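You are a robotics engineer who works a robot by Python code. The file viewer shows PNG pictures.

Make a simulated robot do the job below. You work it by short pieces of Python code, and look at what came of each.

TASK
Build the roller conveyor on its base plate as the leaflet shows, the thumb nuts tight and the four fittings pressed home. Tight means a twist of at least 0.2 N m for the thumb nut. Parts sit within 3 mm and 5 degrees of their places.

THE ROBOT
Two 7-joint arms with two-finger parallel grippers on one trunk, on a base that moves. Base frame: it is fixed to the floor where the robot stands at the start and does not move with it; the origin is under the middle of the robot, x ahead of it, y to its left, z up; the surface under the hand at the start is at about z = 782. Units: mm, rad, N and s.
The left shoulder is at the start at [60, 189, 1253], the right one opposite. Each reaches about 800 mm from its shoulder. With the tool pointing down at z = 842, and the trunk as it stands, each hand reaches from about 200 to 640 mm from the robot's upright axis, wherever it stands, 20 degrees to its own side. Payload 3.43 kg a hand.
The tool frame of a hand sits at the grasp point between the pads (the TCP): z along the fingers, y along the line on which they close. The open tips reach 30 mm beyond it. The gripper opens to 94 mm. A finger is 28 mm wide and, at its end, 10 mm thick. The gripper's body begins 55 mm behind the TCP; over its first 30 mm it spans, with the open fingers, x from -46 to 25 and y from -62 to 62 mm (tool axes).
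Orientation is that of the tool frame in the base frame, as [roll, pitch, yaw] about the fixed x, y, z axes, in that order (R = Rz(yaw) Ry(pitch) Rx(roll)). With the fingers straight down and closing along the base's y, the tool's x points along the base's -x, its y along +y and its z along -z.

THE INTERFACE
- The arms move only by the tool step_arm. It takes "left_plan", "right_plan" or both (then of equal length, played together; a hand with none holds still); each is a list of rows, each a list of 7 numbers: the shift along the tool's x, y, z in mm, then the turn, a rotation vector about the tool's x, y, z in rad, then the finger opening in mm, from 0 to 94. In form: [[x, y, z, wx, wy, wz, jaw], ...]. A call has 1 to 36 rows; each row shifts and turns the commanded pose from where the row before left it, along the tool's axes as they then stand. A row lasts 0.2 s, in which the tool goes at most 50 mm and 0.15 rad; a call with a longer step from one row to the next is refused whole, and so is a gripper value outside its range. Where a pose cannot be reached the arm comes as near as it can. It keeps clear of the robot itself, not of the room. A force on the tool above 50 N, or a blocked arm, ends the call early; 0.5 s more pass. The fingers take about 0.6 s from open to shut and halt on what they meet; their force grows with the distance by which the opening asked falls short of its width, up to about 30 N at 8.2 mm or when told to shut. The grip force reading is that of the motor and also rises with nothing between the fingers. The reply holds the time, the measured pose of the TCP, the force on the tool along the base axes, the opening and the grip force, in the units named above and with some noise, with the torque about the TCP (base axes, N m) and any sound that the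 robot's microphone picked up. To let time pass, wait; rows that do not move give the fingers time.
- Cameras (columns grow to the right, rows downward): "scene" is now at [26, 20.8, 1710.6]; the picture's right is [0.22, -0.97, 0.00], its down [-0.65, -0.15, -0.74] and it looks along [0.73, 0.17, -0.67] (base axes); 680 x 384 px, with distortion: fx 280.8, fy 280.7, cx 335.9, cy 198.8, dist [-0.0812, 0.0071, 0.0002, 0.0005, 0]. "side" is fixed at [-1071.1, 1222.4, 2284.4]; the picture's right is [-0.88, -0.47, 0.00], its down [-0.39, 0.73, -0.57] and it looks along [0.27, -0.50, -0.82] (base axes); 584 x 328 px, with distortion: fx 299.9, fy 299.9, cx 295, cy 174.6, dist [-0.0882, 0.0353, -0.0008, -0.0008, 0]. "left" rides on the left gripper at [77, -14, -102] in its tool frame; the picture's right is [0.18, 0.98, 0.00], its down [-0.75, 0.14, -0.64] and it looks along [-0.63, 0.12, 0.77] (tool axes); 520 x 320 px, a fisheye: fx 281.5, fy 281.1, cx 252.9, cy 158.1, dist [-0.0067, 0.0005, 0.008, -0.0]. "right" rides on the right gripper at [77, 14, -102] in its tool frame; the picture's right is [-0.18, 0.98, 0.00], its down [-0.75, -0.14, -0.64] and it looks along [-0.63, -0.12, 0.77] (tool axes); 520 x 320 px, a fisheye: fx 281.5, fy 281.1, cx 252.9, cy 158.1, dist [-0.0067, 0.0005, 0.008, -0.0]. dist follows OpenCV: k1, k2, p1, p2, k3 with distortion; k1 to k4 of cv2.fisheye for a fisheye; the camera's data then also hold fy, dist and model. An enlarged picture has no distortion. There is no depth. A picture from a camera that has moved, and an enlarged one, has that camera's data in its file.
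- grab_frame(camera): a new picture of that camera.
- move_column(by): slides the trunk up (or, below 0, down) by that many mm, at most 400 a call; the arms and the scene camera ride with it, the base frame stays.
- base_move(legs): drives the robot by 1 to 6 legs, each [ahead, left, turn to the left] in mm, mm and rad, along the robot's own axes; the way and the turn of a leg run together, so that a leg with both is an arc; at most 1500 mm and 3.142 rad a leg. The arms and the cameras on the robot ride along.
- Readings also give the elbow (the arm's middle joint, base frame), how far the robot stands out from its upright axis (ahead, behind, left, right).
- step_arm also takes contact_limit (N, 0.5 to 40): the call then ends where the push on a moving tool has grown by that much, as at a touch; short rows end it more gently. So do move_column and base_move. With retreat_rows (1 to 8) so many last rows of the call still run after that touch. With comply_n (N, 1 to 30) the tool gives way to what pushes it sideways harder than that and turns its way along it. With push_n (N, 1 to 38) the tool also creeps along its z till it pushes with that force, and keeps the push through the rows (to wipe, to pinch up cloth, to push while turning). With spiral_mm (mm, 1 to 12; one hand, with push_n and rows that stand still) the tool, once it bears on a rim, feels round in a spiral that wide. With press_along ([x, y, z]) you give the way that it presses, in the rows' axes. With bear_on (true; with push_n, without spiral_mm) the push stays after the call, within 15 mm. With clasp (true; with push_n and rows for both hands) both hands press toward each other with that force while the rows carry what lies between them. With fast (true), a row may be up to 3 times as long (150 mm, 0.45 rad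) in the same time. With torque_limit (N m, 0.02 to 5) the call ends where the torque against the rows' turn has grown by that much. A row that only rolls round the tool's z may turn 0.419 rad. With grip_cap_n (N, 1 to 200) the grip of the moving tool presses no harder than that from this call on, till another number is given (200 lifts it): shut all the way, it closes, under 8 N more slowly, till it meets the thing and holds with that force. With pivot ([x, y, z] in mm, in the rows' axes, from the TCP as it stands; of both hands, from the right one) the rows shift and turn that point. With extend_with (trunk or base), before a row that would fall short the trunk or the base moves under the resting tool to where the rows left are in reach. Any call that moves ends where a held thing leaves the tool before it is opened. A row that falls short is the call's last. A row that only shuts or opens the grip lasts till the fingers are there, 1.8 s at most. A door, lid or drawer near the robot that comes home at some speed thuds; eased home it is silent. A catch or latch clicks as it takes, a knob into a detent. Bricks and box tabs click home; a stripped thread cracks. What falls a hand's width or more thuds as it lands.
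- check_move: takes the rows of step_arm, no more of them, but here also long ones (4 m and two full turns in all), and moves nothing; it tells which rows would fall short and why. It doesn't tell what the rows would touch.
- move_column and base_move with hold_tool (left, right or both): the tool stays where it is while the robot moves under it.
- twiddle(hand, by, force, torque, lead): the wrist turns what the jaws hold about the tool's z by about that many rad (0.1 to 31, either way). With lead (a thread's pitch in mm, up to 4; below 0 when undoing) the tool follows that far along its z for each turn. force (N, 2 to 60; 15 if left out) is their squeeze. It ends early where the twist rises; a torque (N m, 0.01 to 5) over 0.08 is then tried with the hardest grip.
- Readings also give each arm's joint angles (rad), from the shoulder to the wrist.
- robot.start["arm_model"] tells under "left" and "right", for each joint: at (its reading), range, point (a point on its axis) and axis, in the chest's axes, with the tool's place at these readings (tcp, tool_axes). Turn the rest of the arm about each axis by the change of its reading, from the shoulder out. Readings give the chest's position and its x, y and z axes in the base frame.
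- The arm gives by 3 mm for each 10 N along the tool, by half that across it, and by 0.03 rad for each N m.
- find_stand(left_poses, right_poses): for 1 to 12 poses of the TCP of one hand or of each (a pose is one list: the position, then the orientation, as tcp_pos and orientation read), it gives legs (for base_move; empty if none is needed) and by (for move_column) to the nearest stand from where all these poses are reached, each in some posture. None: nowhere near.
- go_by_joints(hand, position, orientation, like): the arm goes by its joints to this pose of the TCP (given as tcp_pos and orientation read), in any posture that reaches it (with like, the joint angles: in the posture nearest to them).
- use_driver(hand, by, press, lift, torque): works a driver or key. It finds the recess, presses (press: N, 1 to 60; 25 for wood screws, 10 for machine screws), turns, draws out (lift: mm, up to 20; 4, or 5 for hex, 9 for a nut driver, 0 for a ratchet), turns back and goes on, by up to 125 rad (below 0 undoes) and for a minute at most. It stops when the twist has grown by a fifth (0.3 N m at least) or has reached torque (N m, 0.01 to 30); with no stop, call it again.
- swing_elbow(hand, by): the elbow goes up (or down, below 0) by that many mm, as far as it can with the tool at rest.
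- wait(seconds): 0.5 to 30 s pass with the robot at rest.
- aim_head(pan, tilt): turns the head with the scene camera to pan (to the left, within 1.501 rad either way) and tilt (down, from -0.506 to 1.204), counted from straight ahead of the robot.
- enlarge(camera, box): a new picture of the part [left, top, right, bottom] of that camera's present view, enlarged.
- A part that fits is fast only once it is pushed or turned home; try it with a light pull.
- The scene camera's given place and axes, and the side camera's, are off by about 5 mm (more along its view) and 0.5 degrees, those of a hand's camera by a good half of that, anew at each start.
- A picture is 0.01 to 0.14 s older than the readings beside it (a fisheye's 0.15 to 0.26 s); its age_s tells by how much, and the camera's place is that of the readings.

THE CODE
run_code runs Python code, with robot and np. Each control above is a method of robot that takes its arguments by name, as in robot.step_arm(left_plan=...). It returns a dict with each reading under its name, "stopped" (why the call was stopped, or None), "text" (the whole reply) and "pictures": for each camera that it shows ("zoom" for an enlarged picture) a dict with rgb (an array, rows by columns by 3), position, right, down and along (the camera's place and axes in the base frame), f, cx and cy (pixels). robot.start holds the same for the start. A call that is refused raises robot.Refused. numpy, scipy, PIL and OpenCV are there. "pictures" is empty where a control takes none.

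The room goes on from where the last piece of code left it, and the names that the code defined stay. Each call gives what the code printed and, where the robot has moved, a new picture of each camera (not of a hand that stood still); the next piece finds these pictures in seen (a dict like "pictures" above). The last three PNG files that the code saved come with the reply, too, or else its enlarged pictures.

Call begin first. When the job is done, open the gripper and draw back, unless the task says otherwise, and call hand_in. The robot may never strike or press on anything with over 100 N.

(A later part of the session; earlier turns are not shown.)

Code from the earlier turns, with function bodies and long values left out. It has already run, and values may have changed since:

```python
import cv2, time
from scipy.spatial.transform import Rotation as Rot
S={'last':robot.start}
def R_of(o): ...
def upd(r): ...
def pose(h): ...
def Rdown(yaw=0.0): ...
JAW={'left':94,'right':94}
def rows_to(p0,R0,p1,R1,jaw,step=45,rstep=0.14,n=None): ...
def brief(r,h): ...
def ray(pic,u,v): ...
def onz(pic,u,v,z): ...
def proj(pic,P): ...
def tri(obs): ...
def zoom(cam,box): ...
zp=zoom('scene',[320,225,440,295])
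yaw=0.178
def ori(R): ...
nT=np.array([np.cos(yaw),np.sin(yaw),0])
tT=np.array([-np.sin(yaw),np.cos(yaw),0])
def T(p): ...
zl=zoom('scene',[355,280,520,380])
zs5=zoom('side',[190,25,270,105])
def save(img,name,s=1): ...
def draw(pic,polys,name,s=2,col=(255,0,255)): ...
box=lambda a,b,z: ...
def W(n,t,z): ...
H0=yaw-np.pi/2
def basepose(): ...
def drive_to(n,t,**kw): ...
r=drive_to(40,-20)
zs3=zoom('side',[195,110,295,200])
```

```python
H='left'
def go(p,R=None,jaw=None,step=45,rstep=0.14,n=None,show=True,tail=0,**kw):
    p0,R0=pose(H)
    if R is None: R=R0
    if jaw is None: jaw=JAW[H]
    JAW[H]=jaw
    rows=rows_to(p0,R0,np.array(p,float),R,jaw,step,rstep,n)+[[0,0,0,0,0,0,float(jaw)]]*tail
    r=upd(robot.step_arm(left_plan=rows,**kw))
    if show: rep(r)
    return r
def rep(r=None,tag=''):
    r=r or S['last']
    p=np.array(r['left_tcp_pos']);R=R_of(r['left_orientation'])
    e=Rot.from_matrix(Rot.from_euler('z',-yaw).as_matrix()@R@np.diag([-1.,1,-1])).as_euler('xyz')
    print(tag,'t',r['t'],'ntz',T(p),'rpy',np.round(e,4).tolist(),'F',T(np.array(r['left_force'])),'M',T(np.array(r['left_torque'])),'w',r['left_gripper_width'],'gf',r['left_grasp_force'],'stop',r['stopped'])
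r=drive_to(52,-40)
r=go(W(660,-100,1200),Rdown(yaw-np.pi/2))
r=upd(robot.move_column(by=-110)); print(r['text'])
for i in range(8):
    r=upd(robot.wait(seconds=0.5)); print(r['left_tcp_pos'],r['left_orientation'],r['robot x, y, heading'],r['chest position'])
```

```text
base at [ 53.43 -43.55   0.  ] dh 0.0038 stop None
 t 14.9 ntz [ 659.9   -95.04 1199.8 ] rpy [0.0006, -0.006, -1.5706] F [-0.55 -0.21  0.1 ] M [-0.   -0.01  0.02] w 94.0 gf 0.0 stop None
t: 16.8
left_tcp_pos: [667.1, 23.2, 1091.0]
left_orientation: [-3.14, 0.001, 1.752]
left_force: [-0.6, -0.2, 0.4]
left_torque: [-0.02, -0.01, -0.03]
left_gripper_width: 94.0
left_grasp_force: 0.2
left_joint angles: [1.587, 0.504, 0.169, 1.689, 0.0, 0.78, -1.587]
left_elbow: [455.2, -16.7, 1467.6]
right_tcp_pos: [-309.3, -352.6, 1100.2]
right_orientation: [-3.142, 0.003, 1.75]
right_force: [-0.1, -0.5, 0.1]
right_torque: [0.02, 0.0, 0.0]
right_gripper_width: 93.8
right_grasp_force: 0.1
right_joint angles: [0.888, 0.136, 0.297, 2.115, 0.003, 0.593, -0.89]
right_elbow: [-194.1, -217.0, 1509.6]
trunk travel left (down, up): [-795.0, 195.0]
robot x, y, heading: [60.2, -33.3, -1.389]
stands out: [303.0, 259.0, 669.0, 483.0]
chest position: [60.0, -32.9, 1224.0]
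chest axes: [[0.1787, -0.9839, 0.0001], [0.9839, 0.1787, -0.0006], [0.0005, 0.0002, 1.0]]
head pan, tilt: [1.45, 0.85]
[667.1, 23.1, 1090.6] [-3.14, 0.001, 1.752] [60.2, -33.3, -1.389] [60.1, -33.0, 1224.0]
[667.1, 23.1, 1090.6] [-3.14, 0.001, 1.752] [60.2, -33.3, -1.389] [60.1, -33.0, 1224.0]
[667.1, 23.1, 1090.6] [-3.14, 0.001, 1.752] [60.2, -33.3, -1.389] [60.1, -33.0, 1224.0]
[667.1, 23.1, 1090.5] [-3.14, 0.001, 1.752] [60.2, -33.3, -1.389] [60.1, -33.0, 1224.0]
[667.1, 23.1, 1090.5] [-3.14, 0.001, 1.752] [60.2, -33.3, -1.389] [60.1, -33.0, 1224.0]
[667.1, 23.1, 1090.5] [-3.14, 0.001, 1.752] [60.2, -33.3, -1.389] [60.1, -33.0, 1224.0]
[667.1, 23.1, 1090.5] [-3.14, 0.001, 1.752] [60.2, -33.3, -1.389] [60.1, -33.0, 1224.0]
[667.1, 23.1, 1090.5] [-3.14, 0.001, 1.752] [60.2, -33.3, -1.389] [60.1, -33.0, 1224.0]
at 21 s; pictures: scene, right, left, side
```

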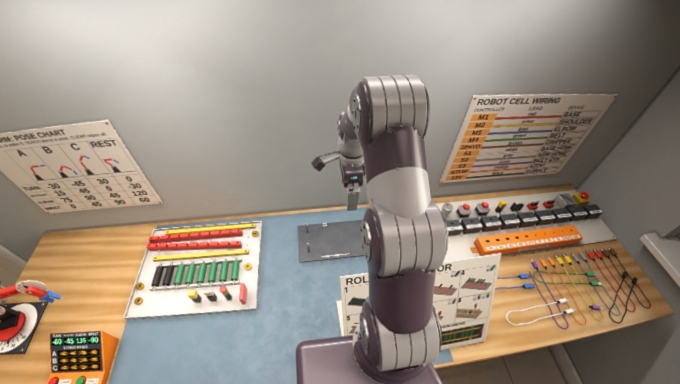

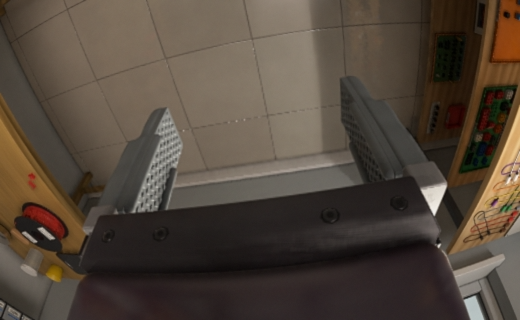

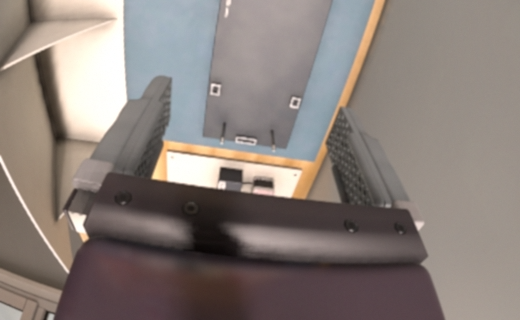

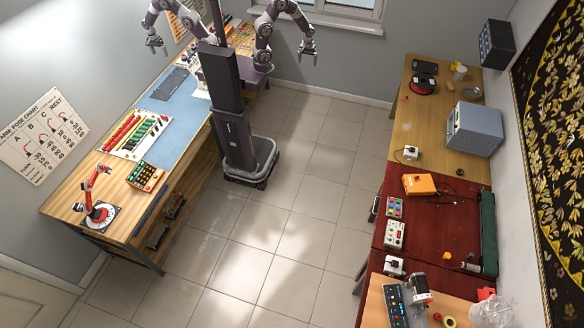

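```python
def err(p,R):
    p0,R0=pose(H); return np.array(p)-p0, Rot.from_matrix(R@R0.T).as_rotvec()
def goto(p,R=None,jaw=None,tol=0.35,rtol=0.002,it=4,show=True,**kw):
    if R is None: R=pose(H)[1]
    r=go(p,R,jaw,show=False,tail=1,**kw)
    for i in range(it):
        if r['stopped']: break
        dp,dr=err(p,R)
        if show=='v': print('  err',T(dp),np.round(T(dr),4).tolist())
        if np.linalg.norm(dp)<tol and np.linalg.norm(dr)<rtol: break
        r=go(p,R,None,show=False,tail=1,**kw)
    if show: rep(r)
    return r
RA=Rdown(yaw-np.pi/2); RB=Rdown(yaw); RC=Rdown(yaw+np.pi/2)
r=goto(W(700,30,920),RA,show='v')
for i in range(3):
    r=upd(robot.step_arm(left_plan=[[0,0,0,0,0,0,94]]*2)); rep(r)
print({k:(v if k!='rgb' else v.shape) for k,v in r['pictures']['left'].items()})
```

```text
err [-1.99 -1.6  -1.3 ] [0.001, -0.0016, -0.0032]
  err [0.37 1.32 0.  ] [0.001, 0.0076, 0.0078]
  err [ 0.91  0.92 -0.4 ] [0.002, -0.0036, -0.0002]
  err [ 0.16 -0.97  1.4 ] [0.002, -0.0056, -0.0002]
 t 25.6 ntz [699.22  30.88 919.  ] rpy [0.0046, 0.004, -1.5696] F [ 0.31  0.05 -0.2 ] M [ 0.01 -0.   -0.03] w 94.0 gf 0.0 stop None
 t 26.1 ntz [699.14  31.   918.6 ] rpy [0.0046, 0.004, -1.5696] F [-0.24  0.35  0.  ] M [0.03 0.   0.01] w 94.0 gf 0.1 stop None
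 t 26.6 ntz [699.15  31.1  918.6 ] rpy [0.0046, 0.004, -1.5706] F [-1.22  0.02  0.  ] M [ 0.02 -0.01 -0.02] w 94.0 gf 0.0 stop None
 t 27.1 ntz [699.15  31.1  918.6 ] rpy [0.0046, 0.004, -1.5706] F [ 0.08 -0.12 -0.4 ] M [-0.01  0.    0.  ] w 94.0 gf 0.1 stop None
Traceback (most recent call last):
  File "code14", line 19, in <module>
    print({k:(v if k!='rgb' else v.shape) for k,v in r['pictures']['left'].items()})
                                                     ~~~~~~~~~~~~~^^^^^^^^
KeyError: 'left'
at 27 s; pictures: scene, left, side
```

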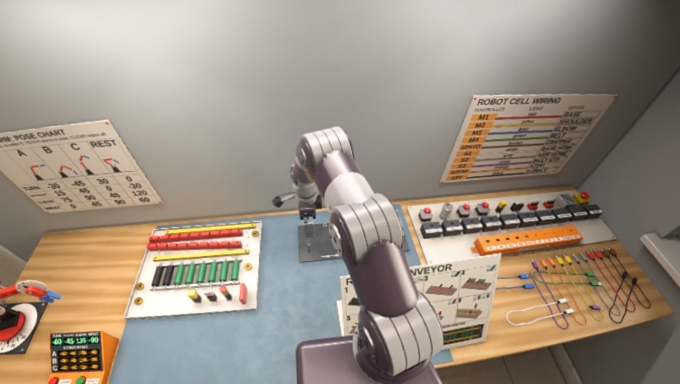

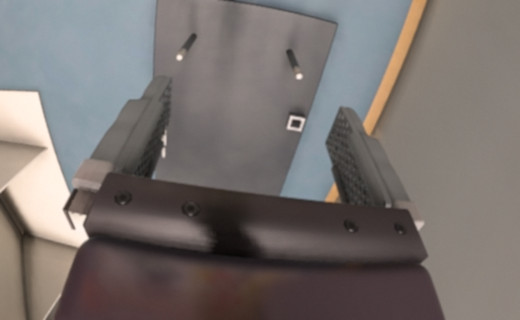

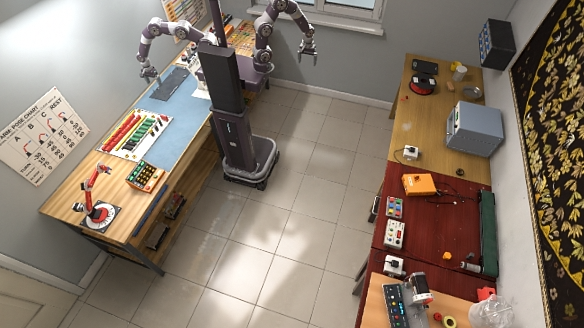

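```python
def small(d=(0,0,0),w=(0,0,0),tail=2,**kw):
    # d,w in table axes n,t,z
    p0,R0=pose(H); dd=R0.T@W(*d); ww=R0.T@W(*w)
    return upd(robot.step_arm(left_plan=[[*map(float,dd),*map(float,ww),JAW[H]]]+[[0,0,0,0,0,0,JAW[H]]]*tail,**kw))
def repj(r):
    p=np.array(r['left_tcp_pos']);R=R_of(r['left_orientation'])
    e=Rot.from_matrix(Rot.from_euler('z',-yaw).as_matrix()@R@np.diag([-1.,1,-1])@Rot.from_euler('z',0).as_matrix()).as_euler('zyx')
    print(T(p),np.round(e,4).tolist(),r['left_joint angles'],r['chest position'])
repj(S['last'])
for d,w in [((0.5,0,0),(0,0,0))]*5+[((-0.5,0,0),(0,0,0))]*5+[((0,0.5,0),(0,0,0))]*4+[((0,-0.5,0),(0,0,0))]*4+[((0,0,0),(0,0,0.002))]*4+[((0,0,0),(0,0,-0.002))]*4:
    r=small(d,w); print(d,w,end=' '); repj(r)
```

```text
[699.15  31.1  918.6 ] [-1.5706, -0.0046, 0.004] [1.848, 0.995, 0.229, 1.33, -0.009, 0.581, -1.843] [60.3, -32.5, 1224.0]
(0.5, 0, 0) (0, 0, 0) [700.1   29.61 919.4 ] [-1.5706, -0.0046, 0.004] [1.847, 0.993, 0.227, 1.33, -0.009, 0.583, -1.841] [60.3, -32.5, 1224.0]
(0.5, 0, 0) (0, 0, 0) [700.01  29.62 919.3 ] [-1.5706, -0.0046, 0.004] [1.847, 0.993, 0.227, 1.33, -0.009, 0.583, -1.841] [60.3, -32.5, 1224.0]
(0.5, 0, 0) (0, 0, 0) [699.97  29.43 920.6 ] [-1.5696, -0.0036, 0.004] [1.847, 0.998, 0.225, 1.325, -0.009, 0.588, -1.841] [60.4, -32.4, 1224.0]
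(0.5, 0, 0) (0, 0, 0) [699.87  29.44 920.7 ] [-1.5696, -0.0046, 0.004] [1.847, 0.998, 0.225, 1.325, -0.009, 0.588, -1.841] [60.3, -32.4, 1224.0]
(0.5, 0, 0) (0, 0, 0) [702.08  29.86 919.9 ] [-1.5706, -0.0036, 0.004] [1.847, 1.002, 0.223, 1.319, -0.009, 0.592, -1.84] [60.4, -32.4, 1224.0]
(-0.5, 0, 0) (0, 0, 0) [701.79  29.4  920.  ] [-1.5716, -0.0056, 0.007] [1.847, 1.0, 0.223, 1.321, -0.009, 0.59, -1.84] [60.3, -32.5, 1224.0]
(-0.5, 0, 0) (0, 0, 0) [701.79  29.4  919.9 ] [-1.5696, -0.0046, 0.004] [1.847, 1.0, 0.223, 1.321, -0.009, 0.59, -1.84] [60.3, -32.5, 1224.0]
(-0.5, 0, 0) (0, 0, 0) [700.09  30.12 919.5 ] [-1.5676, -0.0046, 0.004] [1.848, 0.997, 0.225, 1.325, -0.009, 0.586, -1.841] [60.3, -32.5, 1224.0]
(-0.5, 0, 0) (0, 0, 0) [699.81  29.66 919.5 ] [-1.5696, -0.0046, 0.004] [1.847, 0.995, 0.227, 1.326, -0.009, 0.585, -1.841] [60.3, -32.5, 1224.0]
(-0.5, 0, 0) (0, 0, 0) [699.81  29.66 919.4 ] [-1.5696, -0.0046, 0.004] [1.847, 0.995, 0.227, 1.326, -0.009, 0.585, -1.841] [60.3, -32.5, 1224.0]
(0, 0.5, 0) (0, 0, 0) [699.6  30.2 919.4] [-1.5676, -0.0046, 0.004] [1.848, 0.995, 0.227, 1.328, -0.009, 0.585, -1.841] [60.3, -32.4, 1224.0]
(0, 0.5, 0) (0, 0, 0) [699.93  30.35 919.7 ] [-1.5676, -0.0046, 0.004] [1.85, 0.995, 0.227, 1.328, -0.009, 0.585, -1.843] [60.3, -32.4, 1224.0]
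(0, 0.5, 0) (0, 0, 0) [699.73  30.89 919.8 ] [-1.5676, -0.0046, 0.004] [1.85, 0.995, 0.227, 1.328, -0.009, 0.585, -1.845] [60.3, -32.4, 1224.0]
(0, 0.5, 0) (0, 0, 0) [699.03  31.53 920.3 ] [-1.5676, -0.0046, 0.004] [1.852, 0.995, 0.227, 1.328, -0.009, 0.585, -1.845] [60.3, -32.4, 1224.0]
(0, -0.5, 0) (0, 0, 0) [699.13  31.51 922.3 ] [-1.5676, -0.0046, 0.004] [1.852, 0.993, 0.229, 1.33, -0.009, 0.583, -1.845] [60.3, -32.4, 1224.0]
(0, -0.5, 0) (0, 0, 0) [699.45  29.93 920.3 ] [-1.5696, -0.0046, 0.004] [1.85, 0.991, 0.229, 1.332, -0.009, 0.581, -1.843] [60.3, -32.5, 1224.0]
(0, -0.5, 0) (0, 0, 0) [699.9   30.15 920.  ] [-1.5696, -0.0046, 0.004] [1.848, 0.993, 0.229, 1.332, -0.009, 0.583, -1.841] [60.3, -32.4, 1224.0]
(0, -0.5, 0) (0, 0, 0) [699.8   30.17 920.  ] [-1.5696, -0.0046, 0.004] [1.848, 0.993, 0.229, 1.332, -0.009, 0.583, -1.841] [60.3, -32.5, 1224.0]
(0, 0, 0) (0, 0, 0.002) [699.8   30.17 920.  ] [-1.5696, -0.0046, 0.004] [1.848, 0.993, 0.229, 1.332, -0.009, 0.583, -1.841] [60.3, -32.5, 1224.0]
(0, 0, 0) (0, 0, 0.002) [699.8   30.17 920.  ] [-1.5676, -0.0046, 0.004] [1.848, 0.993, 0.229, 1.332, -0.009, 0.583, -1.841] [60.3, -32.5, 1224.0]
(0, 0, 0) (0, 0, 0.002) [698.95  28.29 920.3 ] [-1.5706, -0.0056, 0.005] [1.847, 0.995, 0.229, 1.328, -0.009, 0.585, -1.84] [60.4, -32.5, 1224.0]
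(0, 0, 0) (0, 0, 0.002) [698.75  28.83 920.3 ] [-1.5626, -0.0036, 0.005] [1.847, 0.995, 0.227, 1.328, -0.009, 0.586, -1.833] [60.3, -32.5, 1224.0]
(0, 0, 0) (0, 0, -0.002) [698.75  28.83 920.3 ] [-1.5626, -0.0036, 0.005] [1.847, 0.995, 0.227, 1.328, -0.009, 0.586, -1.833] [60.3, -32.5, 1224.0]
(0, 0, 0) (0, 0, -0.002) [698.75  28.83 920.3 ] [-1.5626, -0.0036, 0.005] [1.847, 0.995, 0.227, 1.328, -0.009, 0.586, -1.833] [60.3, -32.5, 1224.0]
(0, 0, 0) (0, 0, -0.002) [698.46  28.38 920.3 ] [-1.5686, -0.0046, 0.006] [1.847, 0.995, 0.229, 1.328, -0.009, 0.586, -1.841] [60.3, -32.5, 1224.0]
(0, 0, 0) (0, 0, -0.002) [698.46  28.38 920.3 ] [-1.5686, -0.0046, 0.006] [1.847, 0.995, 0.229, 1.328, -0.009, 0.586, -1.841] [60.3, -32.5, 1224.0]
at 45 s; pictures: scene, side
```

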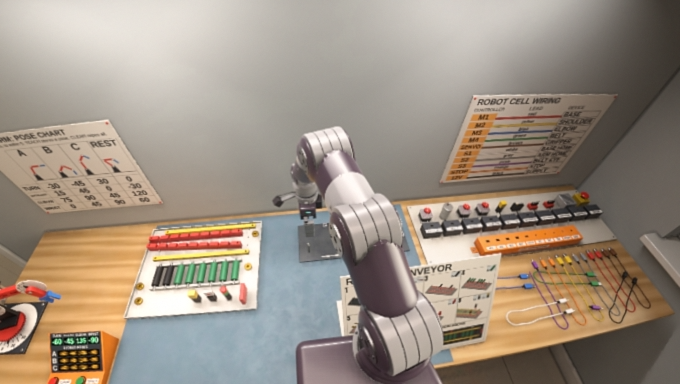

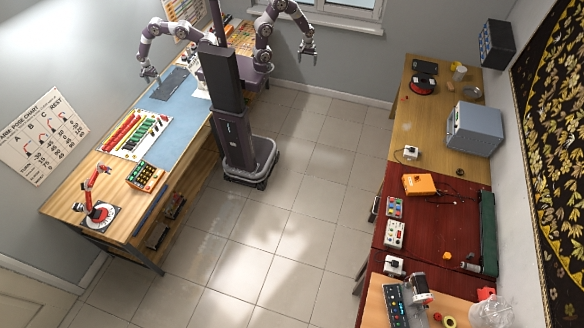

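```python
g=robot.grab_frame(camera='left'); print(g.keys(), g['text'])
pl=g['pictures']['left']; print({k:(v if k!='rgb' else v.shape) for k,v in pl.items()})
z1=zoom('left',[140,0,350,140]); print({k:(v if k!='rgb' else v.shape) for k,v in z1.items()})
z2=zoom('left',[150,20,236,73]); print({k:(v if k!='rgb' else v.shape) for k,v in z2.items()})
z3=zoom('left',[255,90,341,143])
print(np.round(pl['right'],5).tolist())
```

```text
dict_keys(['stopped', 'text', 'taken', 'pictures']) taken
{'position': array([ 655.2,  226.1, 1022. ]), 'right': array([0.93, 0.36, 0.  ]), 'down': array([ 0.27, -0.72,  0.64]), 'along': array([ 0.23, -0.6 , -0.77]), 'f': 281.5, 'cx': 252.9, 'cy': 158.1, 'fy': 281.1, 'dist': array([-0.01,  0.  ,  0.01, -0.  ]), 'model': 'fisheye', 'age_s': 0.171, 'rgb': (320, 520, 3)}
{'position': array([ 655.2,  226.1, 1022. ]), 'right': array([0.93, 0.36, 0.  ]), 'down': array([ 0.27, -0.72,  0.64]), 'along': array([ 0.23, -0.6 , -0.77]), 'f': 585.4, 'cx': 281.7, 'cy': 476.4, 'age_s': 0.171, 'rgb': (520, 520, 3)}
{'position': array([ 655.2,  226.1, 1022. ]), 'right': array([0.93, 0.36, 0.  ]), 'down': array([ 0.27, -0.72,  0.64]), 'along': array([ 0.23, -0.6 , -0.77]), 'f': 1449.9, 'cx': 609.5, 'cy': 896.4, 'age_s': 0.171, 'rgb': (520, 520, 3)}
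[0.9342, 0.3568, 0.0032]
at 45 s; pictures: 089_zoom.png, 090_zoom.png, 091_zoom.png
```

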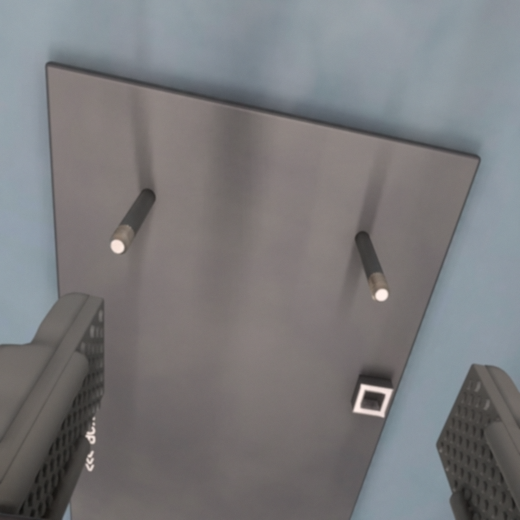

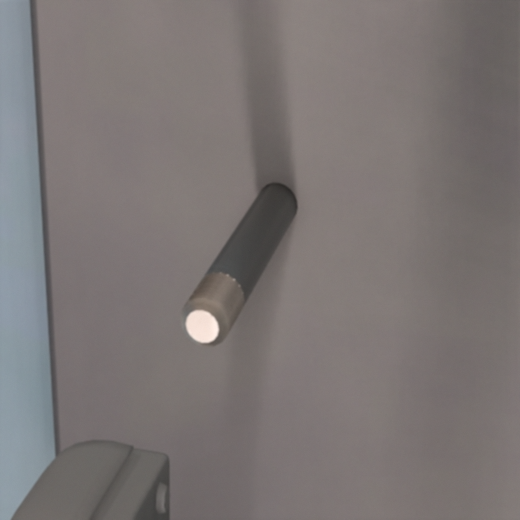

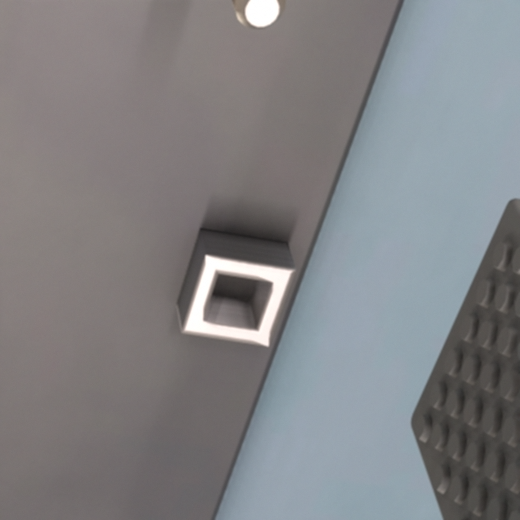

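```python
def bright_centroid(pic,uv,rad=40):
    im=pic['rgb'].astype(float).mean(2); u,v=uv
    Y,X=np.mgrid[:im.shape[0],:im.shape[1]]
    m=(X-u)**2+(Y-v)**2<rad**2
    th=(im[m].max()+np.median(im[m]))/2+10
    nl,lab,st,cen=cv2.connectedComponentsWithStats(((im>th)&m).astype(np.uint8))
    k=1+np.argmax(st[1:,4]); return cen[k],st[k,4]
print(T(onz(z2,202,326,850)),T(onz(z1,381,295,850)))
studs={'NL':W(655,44,850),'FL':W(743,44,850),'NR':W(655,-285,850),'FR':W(743,-285,850)}
def zoom_at(P,half=43,cam='left',pl=None):
    pl=pl or robot.grab_frame(camera=cam)['pictures'][cam]
    u,v=proj(pl,P)[0]; Hh,Ww=pl['rgb'].shape[:2]
    if not(5<u<Ww-5 and 5<v<Hh-5): return None
    u=np.clip(u,half,Ww-half); v=np.clip(v,half,Hh-half)
    return zoom(cam,[round(u-half),round(v-half),round(u-half)+2*half,round(v-half)+2*half])
views=[]
def shot(names,pts):
    upd(robot.wait(seconds=0.5))
    pl=robot.grab_frame(camera='left')['pictures']['left']
    d={'pose':pose(H),'pl':pl,'z':{}}
    for k in names:
        u,v=proj(pl,pts[k])[0]
        if v>185: continue
        z=zoom_at(pts[k],pl=pl)
        if z is not None: d['z'][k]=z
    return d
def mosaic(ims,name,cols=6,size=None):
    ims=[cv2.resize(np.ascontiguousarray(i),size,interpolation=cv2.INTER_AREA) if size else i for i in ims]
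    h,w=ims[0].shape[:2]; rows=(len(ims)+cols-1)//cols
    M=np.zeros((rows*h,cols*w,3),np.uint8)
    for i,im in enumerate(ims): M[i//cols*h:i//cols*h+im.shape[0],i%cols*w:i%cols*w+im.shape[1]]=im
    save(M,name)
plan=[((700,30,920),RA),((690,60,905),RA),((710,10,960),RA),((680,40,1000),RA),
      ((690,44,960),RB),((720,44,920),RB),((660,44,905),RB),((700,20,905),RB),
      ((700,44,960),RC),((700,50,910),RC),((690,20,905),RC)]
for p,R in plan:
    go(W(*p),R,tail=1,show=False,rstep=0.15); views.append(shot(['NL','FL'],studs))
rep()
mosaic([z['rgb'] for v in views for z in v['z'].values()],'a.png',6,(260,260))
```

```text
[649.46  41.82 850.  ] [728.39  41.82 850.  ]
 t 64.4 ntz [689.75  20.6  905.4 ] rpy [0.0016, -0.004, 1.5756] F [-0.66 -0.29  0.1 ] M [-0.01 -0.03  0.02] w 94.0 gf 0.1 stop None
at 64 s; pictures: scene, left, side, a.png
```

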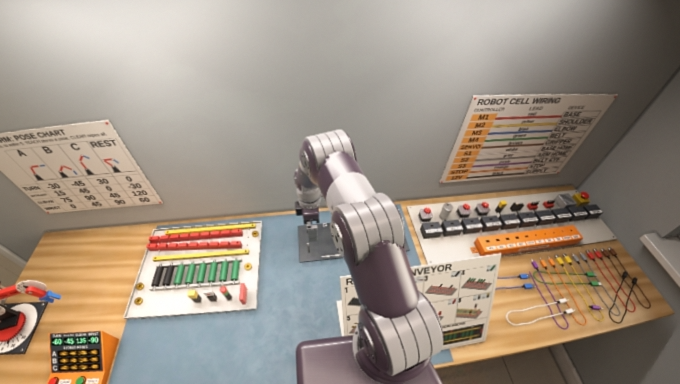

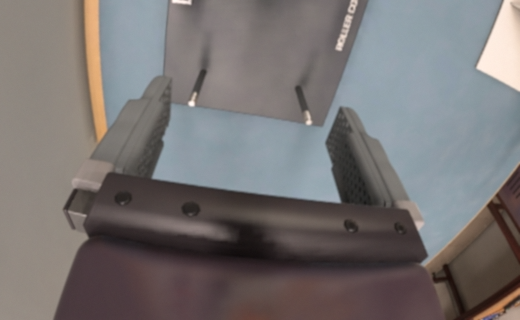

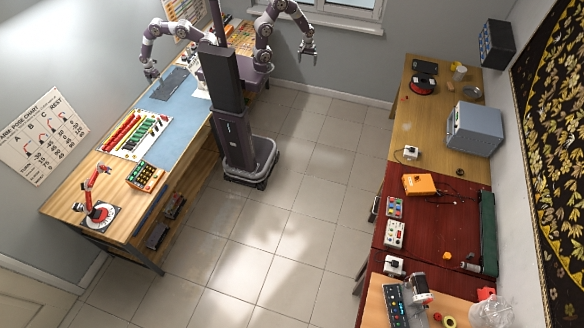

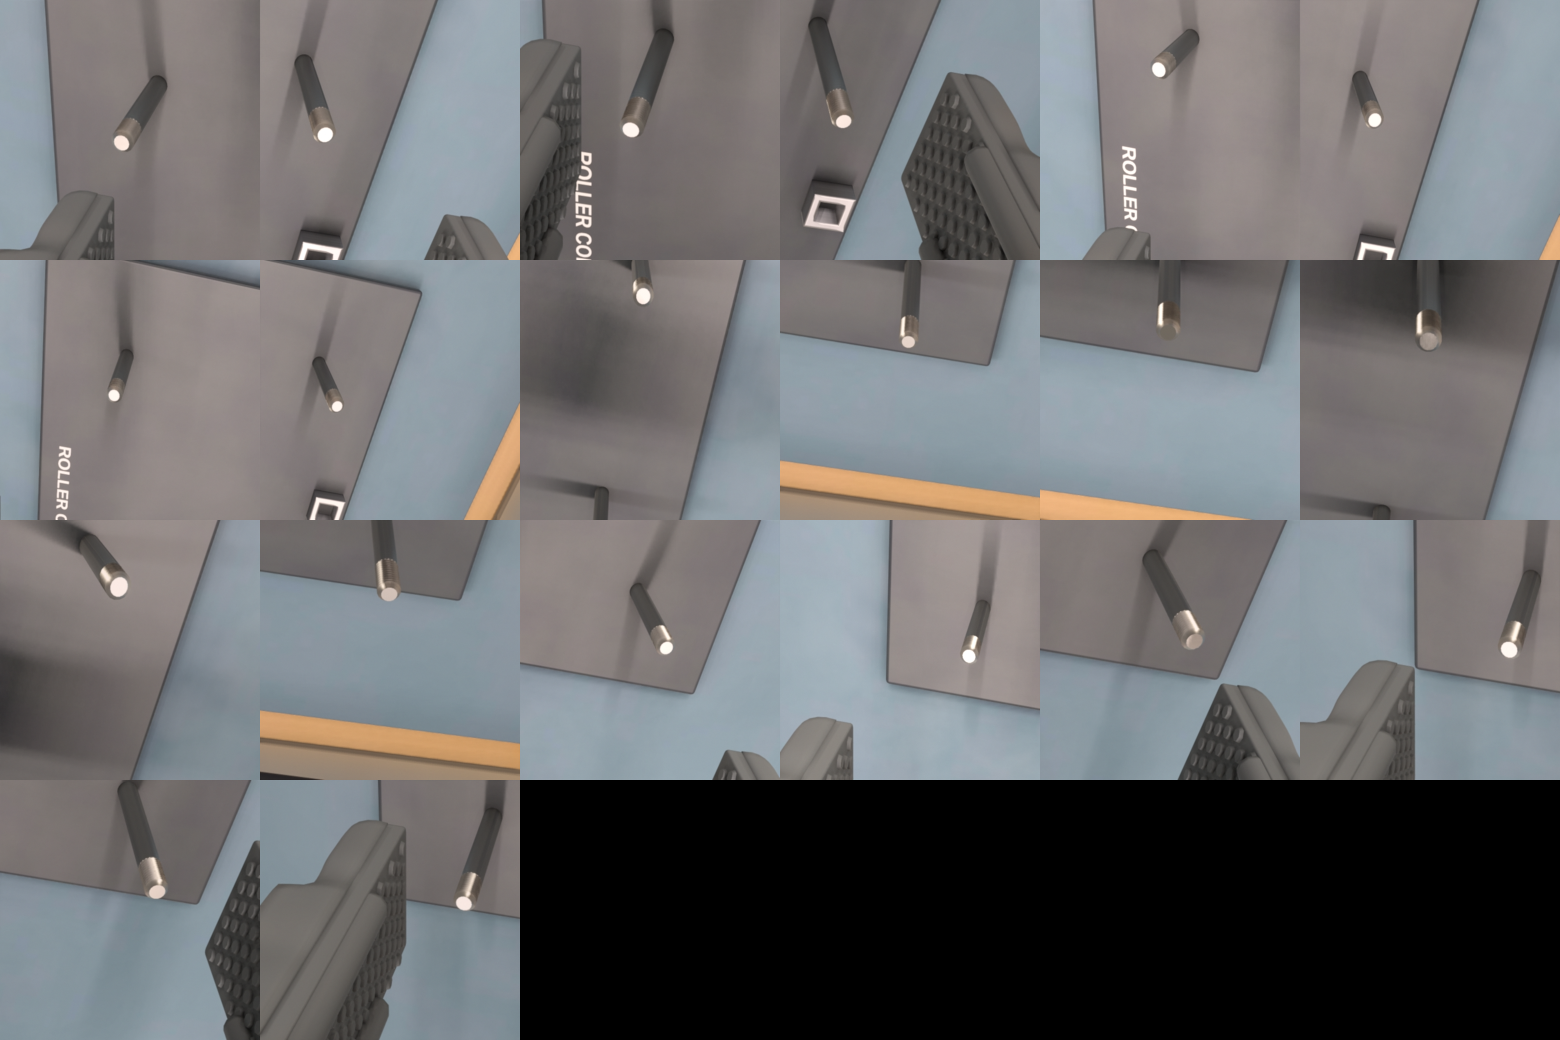

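```python
man=[(121.5,142.5),(325,134.5),(631,129.5),(843.5,121),(1159,69),(1374.5,120),
(114,395.5),(337,406),(643,295.5),(908,341),(1168,331.5),(1429,339),
(119,586.5),(389,594),(666,648),(968.5,656),(1194,641),(1509,649),(157,891.5),(463.5,903)]
OBS=[]
def add_obs(vs,man):
    i=0
    for v in vs:
        for k,z in v['z'].items():
            m=man[i]; ox,oy=(i%6)*260,(i//6)*260; i+=1
            if m is None: continue
            uv=np.array([(m[0]-ox)*2+0.5,(m[1]-oy)*2+0.5])
            c,a=bright_centroid(z,uv,22)
            d=np.linalg.norm(c-uv)
            OBS.append((k,v,z,c if d<2.5 else uv))
            print(k,uv,c,a)
add_obs(views,man)
views2=[]
plan=[((690,-260,1000),RC),((690,-260,920),RC),((690,-300,905),RC),((680,-270,960),RC),
      ((680,-285,905),RB),((710,-260,910),RB),
      ((690,-285,960),RA),((690,-290,910),RA),((690,-260,905),RA)]
go(W(690,20,1000),RC,show=False)
for p,R in plan:
    r=go(W(*p),R,tail=1,show=False,rstep=0.15); views2.append(shot(['NR','FR'],studs))
    if r['stopped']: print(r['text']); break
rep()
mosaic([z['rgb'] for v in views2 for z in v['z'].values()],'a.png',6,(260,260))
```

```text
NL [243.5 285.5] [242.67 285.48] 648
FL [130.5 269.5] [130.   269.11] 661
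NL [222.5 259.5] [221.09 259.24] 670
FL [127.5 242.5] [126.66 242.59] 599
NL [238.5 138.5] [237.14 139.07] 584
FL [149.5 240.5] [149.19 239.78] 527
NL [228.5 271.5] [227.66 270.39] 384
FL [154.5 292.5] [153.67 292.41] 323
NL [246.5  71.5] [246.09  71.78] 653
FL [256.5 162.5] [256.29 163.42] 424
FL [256.5 143.5] [242.7 128.1] 20
NL [258.5 158.5] [242.  144.5] 4
Traceback (most recent call last):
  File "code18", line 17, in <module>
    add_obs(views,man)
    ~~~~~~~^^^^^^^^^^^
  File "code18", line 13, in add_obs
    c,a=bright_centroid(z,uv,22)
        ~~~~~~~~~~~~~~~^^^^^^^^^
  File "code17", line 8, in bright_centroid
    k=1+np.argmax(st[1:,4]); return cen[k],st[k,4]
        ~~~~~~~~~^^^^^^^^^^
ValueError: attempt to get argmax of an empty sequence
at 64 s; pictures: none, as the robot has not moved
```

```python
OBS=[]
def add_obs(vs,man):
    i=0
    for v in vs:
        for k,z in v['z'].items():
            m=man[i]; ox,oy=(i%6)*260,(i//6)*260; i+=1
            if m is None: continue
            uv=np.array([(m[0]-ox)*2,(m[1]-oy)*2+0.3])
            try: c,a=bright_centroid(z,uv,22)
            except Exception: c=uv
            d=np.linalg.norm(c-uv)
            OBS.append((k,v,z,c if d<2 else uv))
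add_obs(views,man)
views2=[]
plan=[((690,-260,1000),RC),((690,-260,920),RC),((690,-300,905),RC),((680,-270,960),RC),
      ((680,-285,905),RB),((710,-260,910),RB),
      ((690,-285,960),RA),((690,-290,910),RA),((690,-260,905),RA)]
go(W(690,20,1000),RC,show=False)
for p,R in plan:
    r=go(W(*p),R,tail=1,show=False,rstep=0.15); views2.append(shot(['NR','FR'],studs))
    if r['stopped']: print(r['text']); break
rep()
mosaic([z['rgb'] for v in views2 for z in v['z'].values()],'a.png',6,(260,260))
print([list(v['z']) for v in views2])
```

```text
t 83.0 ntz [ 689.79 -261.57  905.1 ] rpy [-0.0006, 0.005, -1.5776] F [0.19 0.47 0.6 ] M [ 0.03 -0.01 -0.01] w 94.0 gf 0.1 stop None
[['NR', 'FR'], ['NR', 'FR'], ['NR', 'FR'], ['NR', 'FR'], ['NR', 'FR'], ['FR'], ['NR', 'FR'], ['NR', 'FR'], ['NR', 'FR']]
at 83 s; pictures: scene, left, side, a.png
```

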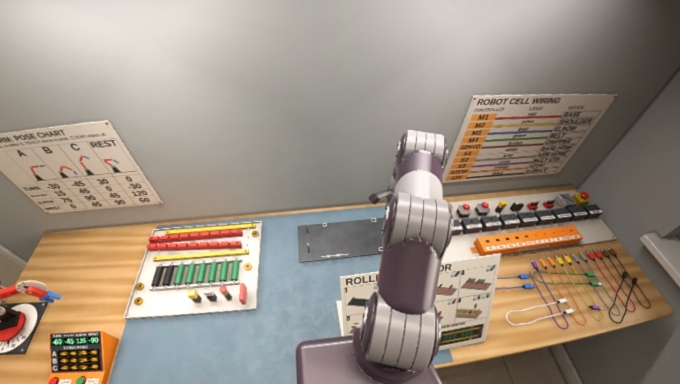

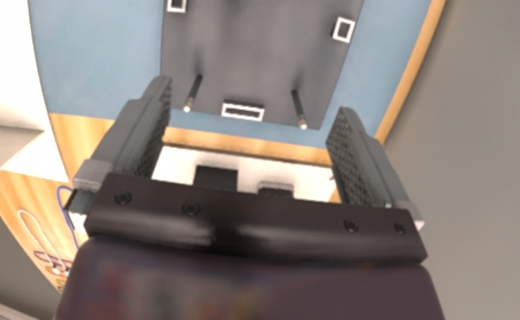

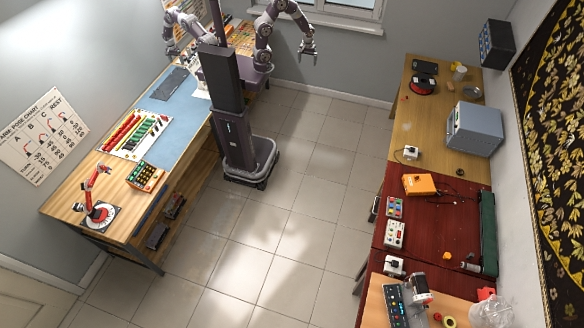

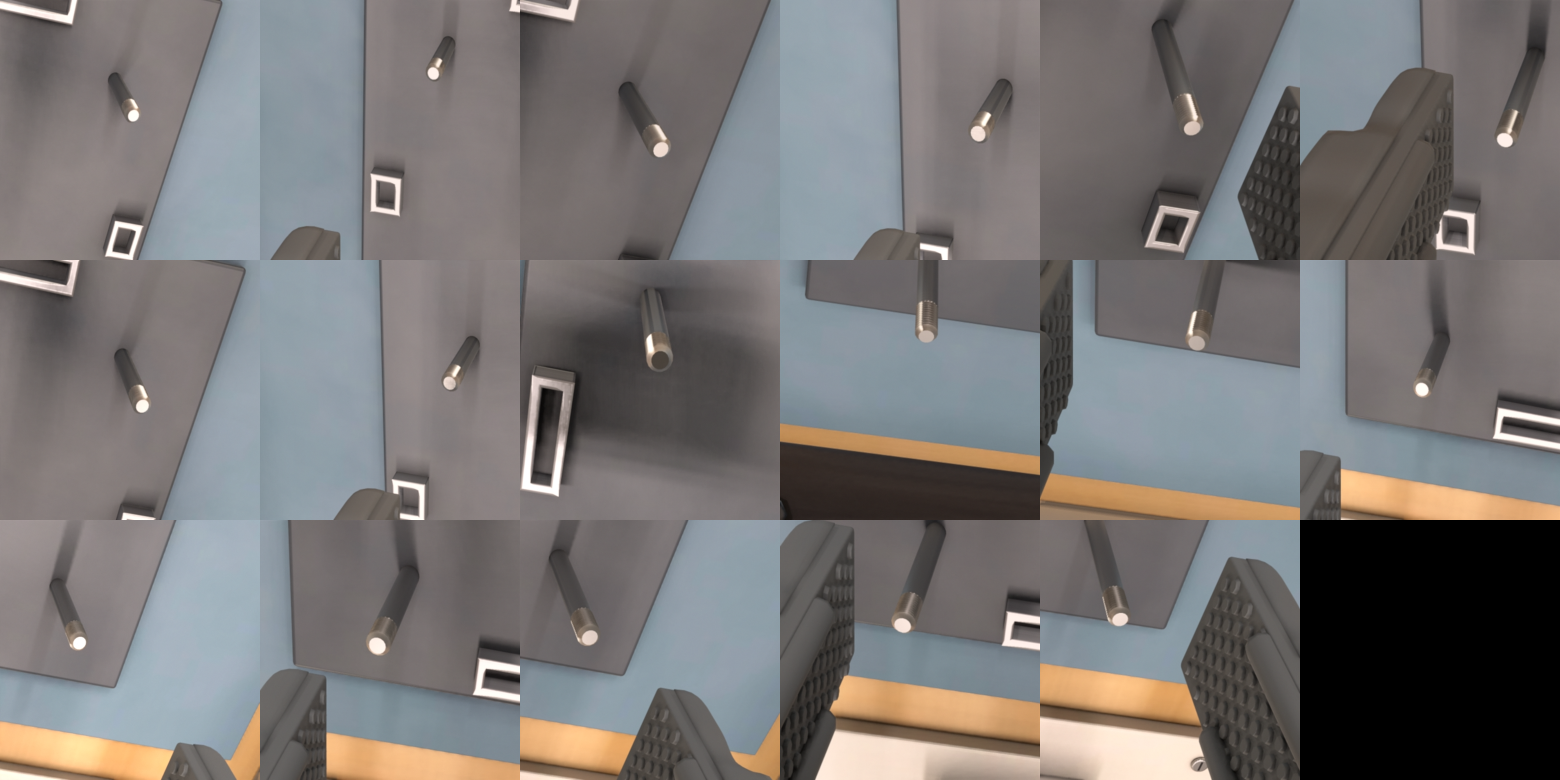

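```python
man2=[(133.5,115.5),(433,73),(661,149),(978,133.5),(1192,127.5),(1505,140),
(142.5,406),(449.5,383.5),(660,359.5),(926.5,336.5),(1196.5,343.5),(1421.5,389),
(79.5,643),(377,646),(589.5,637.5),(903,625),(1120,619)]
add_obs(views2,man2)
from scipy.optimize import least_squares
def camR(pic): return np.stack([pic['right'],pic['down'],pic['along']],1).astype(float)
CAL=np.zeros(6)
def fix(pic,cal=None):
    cal=CAL if cal is None else cal
    Rc=camR(pic); q=dict(pic); q['position']=np.array(pic['position'])+Rc@cal[:3]
    R2=Rc@Rot.from_rotvec(cal[3:]).as_matrix(); q['right'],q['down'],q['along']=R2.T
    return q
names=['NL','FL','NR','FR']
def res(x,full=False):
    out=[]
    for k,v,z,uv in OBS:
        P=x[6+3*names.index(k):9+3*names.index(k)]
        q=fix(z,x[:6]); d=np.dot(P-q['position'],q['along'])
        out.append((proj(q,P)[0]-uv)*d/z['f'])
    out=np.array(out)
    if full: return out
    return np.r_[out.ravel(),x[:3]/3*0.5,x[3:6]/0.005*0.5]
x0=np.r_[np.zeros(6),np.concatenate([studs[k] for k in names])]
s=least_squares(res,x0)
print(s.x[:3],s.x[3:6].round(4).tolist())
for i,k in enumerate(names): print(k,T(s.x[6+3*i:9+3*i]))
rr=res(s.x,True); print(rr.std(0)); 
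for (k,v,z,uv),e in zip(OBS,rr): print(k,T(v['pose'][0]),e)
cov=np.linalg.inv(s.jac.T@s.jac)*rr.var(); print(np.sqrt(np.diag(cov)).round(4).tolist())
# camera pose in tool frame from readings
for v in (views+views2)[:6]:
    p,R=v['pose']; print(R.T@(v['pl']['position']-p), Rot.from_matrix(R.T@camR(v['pl'])).as_rotvec().round(4).tolist())
```

```text
[-3.22 -1.26 -2.84] [0.0011, 0.0113, 0.002]
NL [645.71  40.46 838.87]
FL [730.51  40.65 839.12]
NR [ 646.93 -283.92  838.29]
FR [ 732.04 -283.58  838.49]
[0.54 0.65]
NL [702.71  30.56 919.2 ] [0.02 0.56]
FL [702.71  30.56 919.2 ] [-0.25  0.6 ]
NL [689.21  58.29 907.5 ] [0.2  0.08]
FL [689.21  58.29 907.5 ] [0.11 0.29]
NL [709.35  12.09 957.3 ] [-0.38 -0.23]
FL [709.35  12.09 957.3 ] [-0.22 -0.07]
NL [680.94  40.57 999.6 ] [ 0.06 -1.08]
FL [680.94  40.57 999.6 ] [ 0.36 -0.88]
NL [688.24  43.83 960.2 ] [0.51 0.99]
FL [688.24  43.83 960.2 ] [0.36 0.88]
FL [721.62  43.62 919.9 ] [0.28 0.49]
NL [659.75  43.06 905.1 ] [-0.36  1.12]
NL [699.36  21.51 907.6 ] [-0.76 -1.55]
FL [699.36  21.51 907.6 ] [-0.97 -0.98]
NL [701.21  45.36 959.5 ] [0.07 0.22]
FL [701.21  45.36 959.5 ] [-0.11  0.22]
NL [697.8   47.29 908.1 ] [-0.29 -0.04]
FL [697.8   47.29 908.1 ] [-0.14  0.1 ]
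NL [689.75  20.6  905.4 ] [ 0.7  -0.38]
FL [689.75  20.6  905.4 ] [ 0.75 -0.26]
NR [ 690.26 -262.87  999.9 ] [ 0.81 -0.12]
FR [ 690.26 -262.87  999.9 ] [ 0.51 -0.11]
NR [ 688.48 -259.2   921.6 ] [-0.11 -0.12]
FR [ 688.48 -259.2   921.6 ] [ 0.2  -0.01]
NR [ 689.86 -298.97  904.2 ] [-0.55 -0.57]
FR [ 689.86 -298.97  904.2 ] [-0.7  -0.48]
NR [ 681.94 -267.88  958.8 ] [-0.56  0.51]
FR [ 681.94 -267.88  958.8 ] [-0.83  0.49]
NR [ 679.43 -288.05  905.2 ] [ 0.58 -0.32]
FR [ 679.43 -288.05  905.2 ] [ 0.6  -0.51]
FR [ 711.54 -257.56  910.4 ] [ 0.28 -0.24]
NR [ 688.44 -285.41  960.3 ] [0.17 0.35]
FR [ 688.44 -285.41  960.3 ] [0.32 0.51]
NR [ 689.91 -291.36  908.9 ] [ 0.86 -0.94]
FR [ 689.91 -291.36  908.9 ] [ 0.55 -0.81]
NR [ 689.79 -261.57  905.1 ] [-1.07  1.15]
FR [ 689.79 -261.57  905.1 ] [-1.1   1.12]
[0.7371, 2.3544, 2.7906, 0.0031, 0.0038, 0.0033, 0.2853, 0.2697, 3.6455, 0.2691, 0.2413, 3.6693, 0.2887, 0.2726, 3.6897, 0.3098, 0.2704, 3.6798]
[  79.54  -15.2  -102.49] [-0.5824, -0.4818, 1.3258]
[  80.28  -14.74 -100.87] [-0.5807, -0.481, 1.3245]
[  76.99  -13.43 -102.09] [-0.5805, -0.4824, 1.326]
[  76.45  -14.95 -102.59] [-0.5813, -0.4833, 1.3254]
[  77.62  -13.52 -103.27] [-0.5815, -0.4818, 1.3255]
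[  77.32  -13.35 -103.11] [-0.579, -0.4819, 1.3272]
at 83 s; pictures: none, as the robot has not moved
```

```python
allv=views+views2
tg=[((700,30,920),RA),((690,60,905),RA),((710,10,960),RA),((680,40,1000),RA),((690,44,960),RB),((720,44,920),RB),((660,44,905),RB),((700,20,905),RB),((700,44,960),RC),((700,50,910),RC),((690,20,905),RC)]+plan
rel=[(v['pose'][1].T@(v['pl']['position']-v['pose'][0]),Rot.from_matrix(v['pose'][1].T@camR(v['pl']))) for v in allv]
c0=np.mean([a for a,b in rel],0); Rc0=Rot.concatenate([b for a,b in rel]).mean().as_matrix()
print(c0,np.std([a for a,b in rel],0),np.std([(Rot.from_matrix(Rc0).inv()*b).as_rotvec() for a,b in rel],0).round(4).tolist())
def mk(z,v,wp,wr):
    p,R=v['pose']; q=dict(z)
    pa=p+R@c0; Ra=R@Rc0; pb=np.array(z['position']); Rb=camR(z)
    q['position']=pa*wp+pb*(1-wp)
    R2=Rb@Rot.from_rotvec(wr*Rot.from_matrix(Rb.T@Ra).as_rotvec()).as_matrix(); q['right'],q['down'],q['along']=R2.T
    return q
OBS0=list(OBS)
for wp,wr in ((0,0),(0.3,0),(0.5,0),(1,0),(0,0.5),(0,1),(0.5,0.5),(1,1)):
    OBS=[(k,v,mk(z,v,wp,wr),uv) for k,v,z,uv in OBS0]
    s=least_squares(res,x0); print(wp,wr,res(s.x,True).std(0),s.x[:3],s.x[3:6].round(4).tolist(),T(s.x[6:9]),T(s.x[15:18]))
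OBS=OBS0
```

```text
[  77.45  -13.92 -101.88] [1.11 0.83 0.97] [0.0013, 0.0012, 0.001]
0 0 [0.54 0.65] [-3.22 -1.26 -2.84] [0.0011, 0.0113, 0.002] [645.71  40.46 838.87] [ 732.04 -283.58  838.49]
0.3 0 [0.45 0.51] [-3.13 -1.53 -2.18] [-0.0, 0.0105, 0.0024] [646.    40.21 839.36] [ 731.71 -283.69  838.9 ]
0.5 0 [0.45 0.49] [-3.07 -1.71 -1.73] [-0.0007, 0.0101, 0.0026] [646.2   40.03 839.69] [ 731.49 -283.76  839.17]
1 0 [0.62 0.7 ] [-2.97 -2.13 -0.59] [-0.0024, 0.0091, 0.0031] [646.69  39.6  840.51] [ 730.94 -283.94  839.86]
0 0.5 [0.55 0.65] [-3.18 -1.1  -3.23] [0.0003, 0.0112, 0.0018] [645.65  40.48 839.31] [ 731.98 -283.59  839.22]
0 1 [0.58 0.67] [-3.14 -0.73 -3.87] [-0.0006, 0.0111, 0.0015] [645.59  40.49 840.1 ] [ 731.91 -283.59  840.31]
0.5 0.5 [0.44 0.48] [-3.03 -1.62 -2.04] [-0.0016, 0.0099, 0.0024] [646.13  40.05 840.02] [ 731.43 -283.77  839.79]
1 1 [0.6  0.69] [-2.87 -1.88 -1.3 ] [-0.0041, 0.0087, 0.0027] [646.56  39.64 841.28] [ 730.83 -283.95  841.22]
at 83 s; pictures: none, as the robot has not moved
```

```python
OBS=[(k,v,mk(z,v,0.5,0.4),uv) for k,v,z,uv in OBS0]
s=least_squares(res,x0); CAL=s.x[:6].copy()
studs={k:s.x[6+3*i:9+3*i].copy() for i,k in enumerate(names)}
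for k in names: print(k,T(studs[k]))
def cor(z): return fix(mk(z,{'pose':pose(H)},0.5,0.4))
def snap(P=None,half=43,box=None,settle=True):
    if settle: upd(robot.wait(seconds=0.5))
    pl=cor(robot.grab_frame(camera='left')['pictures']['left'])
    if box is not None: return cor(zoom('left',box))
    if P is None: return pl
    z=zoom_at(P,half,pl=pl)
    return None if z is None else cor(z)
def ortho(pic,nc,tc,z,hn,ht,s=10,grid=5,marks=(),label=None):
    # top view as seen from the robot: up=+n, right=-t
    Hh,Ww=int(2*hn*s),int(2*ht*s)
    nn=nc+hn-(np.arange(Hh)+0.5)/s; tt=tc+ht-(np.arange(Ww)+0.5)/s
    Tt,Nn=np.meshgrid(tt,nn)
    P=Nn[...,None]*nT+Tt[...,None]*tT+np.array([0,0,z])
    P=P.reshape(-1,3)
    if pic.get('model') is None:
        c=(P-pic['position'])@camR(pic); uv=np.stack([c[:,0]/c[:,2]*pic['f']+pic['cx'],c[:,1]/c[:,2]*pic['f']+pic['cy']],1)
    else: uv=proj(pic,P)
    uv=uv.reshape(Hh,Ww,2).astype(np.float32)
    im=cv2.remap(np.ascontiguousarray(pic['rgb']),uv[...,0],uv[...,1],cv2.INTER_CUBIC)
    if grid:
        for g in np.arange(np.ceil((nc-hn)/grid)*grid,nc+hn,grid):
            y=int(round((nc+hn-g)*s-0.5)); cv2.line(im,(0,y),(8,y),(255,0,255),1); cv2.line(im,(Ww-8,y),(Ww,y),(255,0,255),1)
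            if g%(2*grid)==0: cv2.putText(im,'%d'%g,(10,y+4),0,0.38,(255,0,255),1,cv2.LINE_AA)
        for g in np.arange(np.ceil((tc-ht)/grid)*grid,tc+ht,grid):
            x=int(round((tc+ht-g)*s-0.5)); cv2.line(im,(x,0),(x,8),(255,0,255),1); cv2.line(im,(x,Hh-8),(x,Hh),(255,0,255),1)
            if g%(2*grid)==0: cv2.putText(im,'%d'%g,(x-12,20),0,0.38,(255,0,255),1,cv2.LINE_AA)
    for m in marks:
        m=np.atleast_2d(m); q=np.stack([(tc+ht-m[:,1])*s-0.5,(nc+hn-m[:,0])*s-0.5],1)
        if len(q)==1: cv2.drawMarker(im,tuple(int(round(a)) for a in q[0]),(0,255,255),cv2.MARKER_CROSS,11,1)
        else: cv2.polylines(im,[np.round(q*16).astype(np.int32)],False,(0,255,255),1,cv2.LINE_AA,4)
    if label: cv2.putText(im,label,(40,Hh-14),0,0.45,(255,255,0),1,cv2.LINE_AA)
    return im
def s_at(pic,u,v,z): return T(onz(pic,u,v,z))
for k,(u,v) in dict(lamp=(191,101),refl=(441,111),sens=(465,257),stop=(578,187)).items(): print(k,s_at(zp,u,v,797))
sock={'lamp':(755,-22),'refl':(757,-205),'sens':(620,-205),'stop':(690,-310)}
SV={k:[] for k in sock}
def visible(pl,P):
    u,v=proj(pl,P)[0]
    if v<15: return False
    if v<65 and 60<u<460: return True
    return 185<u<315 and v<170
for p,R in [((700,-270,905),RA),((720,-190,905),RA),((650,-190,905),RA),((735,-10,905),RA),((735,-30,905),RB),((735,-205,905),RB),((680,-300,905),RB),((620,-205,905),RB),((640,-220,905),RC),((730,-220,905),RC),((690,-320,905),RC),((730,-40,905),RC)]:
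    r=go(W(*p),R,tail=1,show=False,rstep=0.15)
    if r['stopped']: print(r['text']); break
    pl=snap()
    for k,(n,t) in sock.items():
        P=W(n,t,797)
        if visible(pl,P): SV[k].append(snap(P,settle=False))
print({k:len(v) for k,v in SV.items()})
ims=[ortho(z,*sock[k],797,26,26,s=5,label=k) for k in sock for z in SV[k]]
mosaic(ims,'a.png',6)
```

```text
NL [646.15  40.05 839.92]
FL [730.19  40.23 840.19]
NR [ 647.15 -284.04  839.5 ]
FR [ 731.44 -283.77  839.64]
lamp [770.11 -21.64 797.  ]
refl [ 769.34 -213.57  797.  ]
sens [ 639.43 -214.54  797.  ]
stop [ 703.17 -305.33  797.  ]
{'lamp': 3, 'refl': 3, 'sens': 4, 'stop': 3}
at 109 s; pictures: scene, left, side, a.png
```

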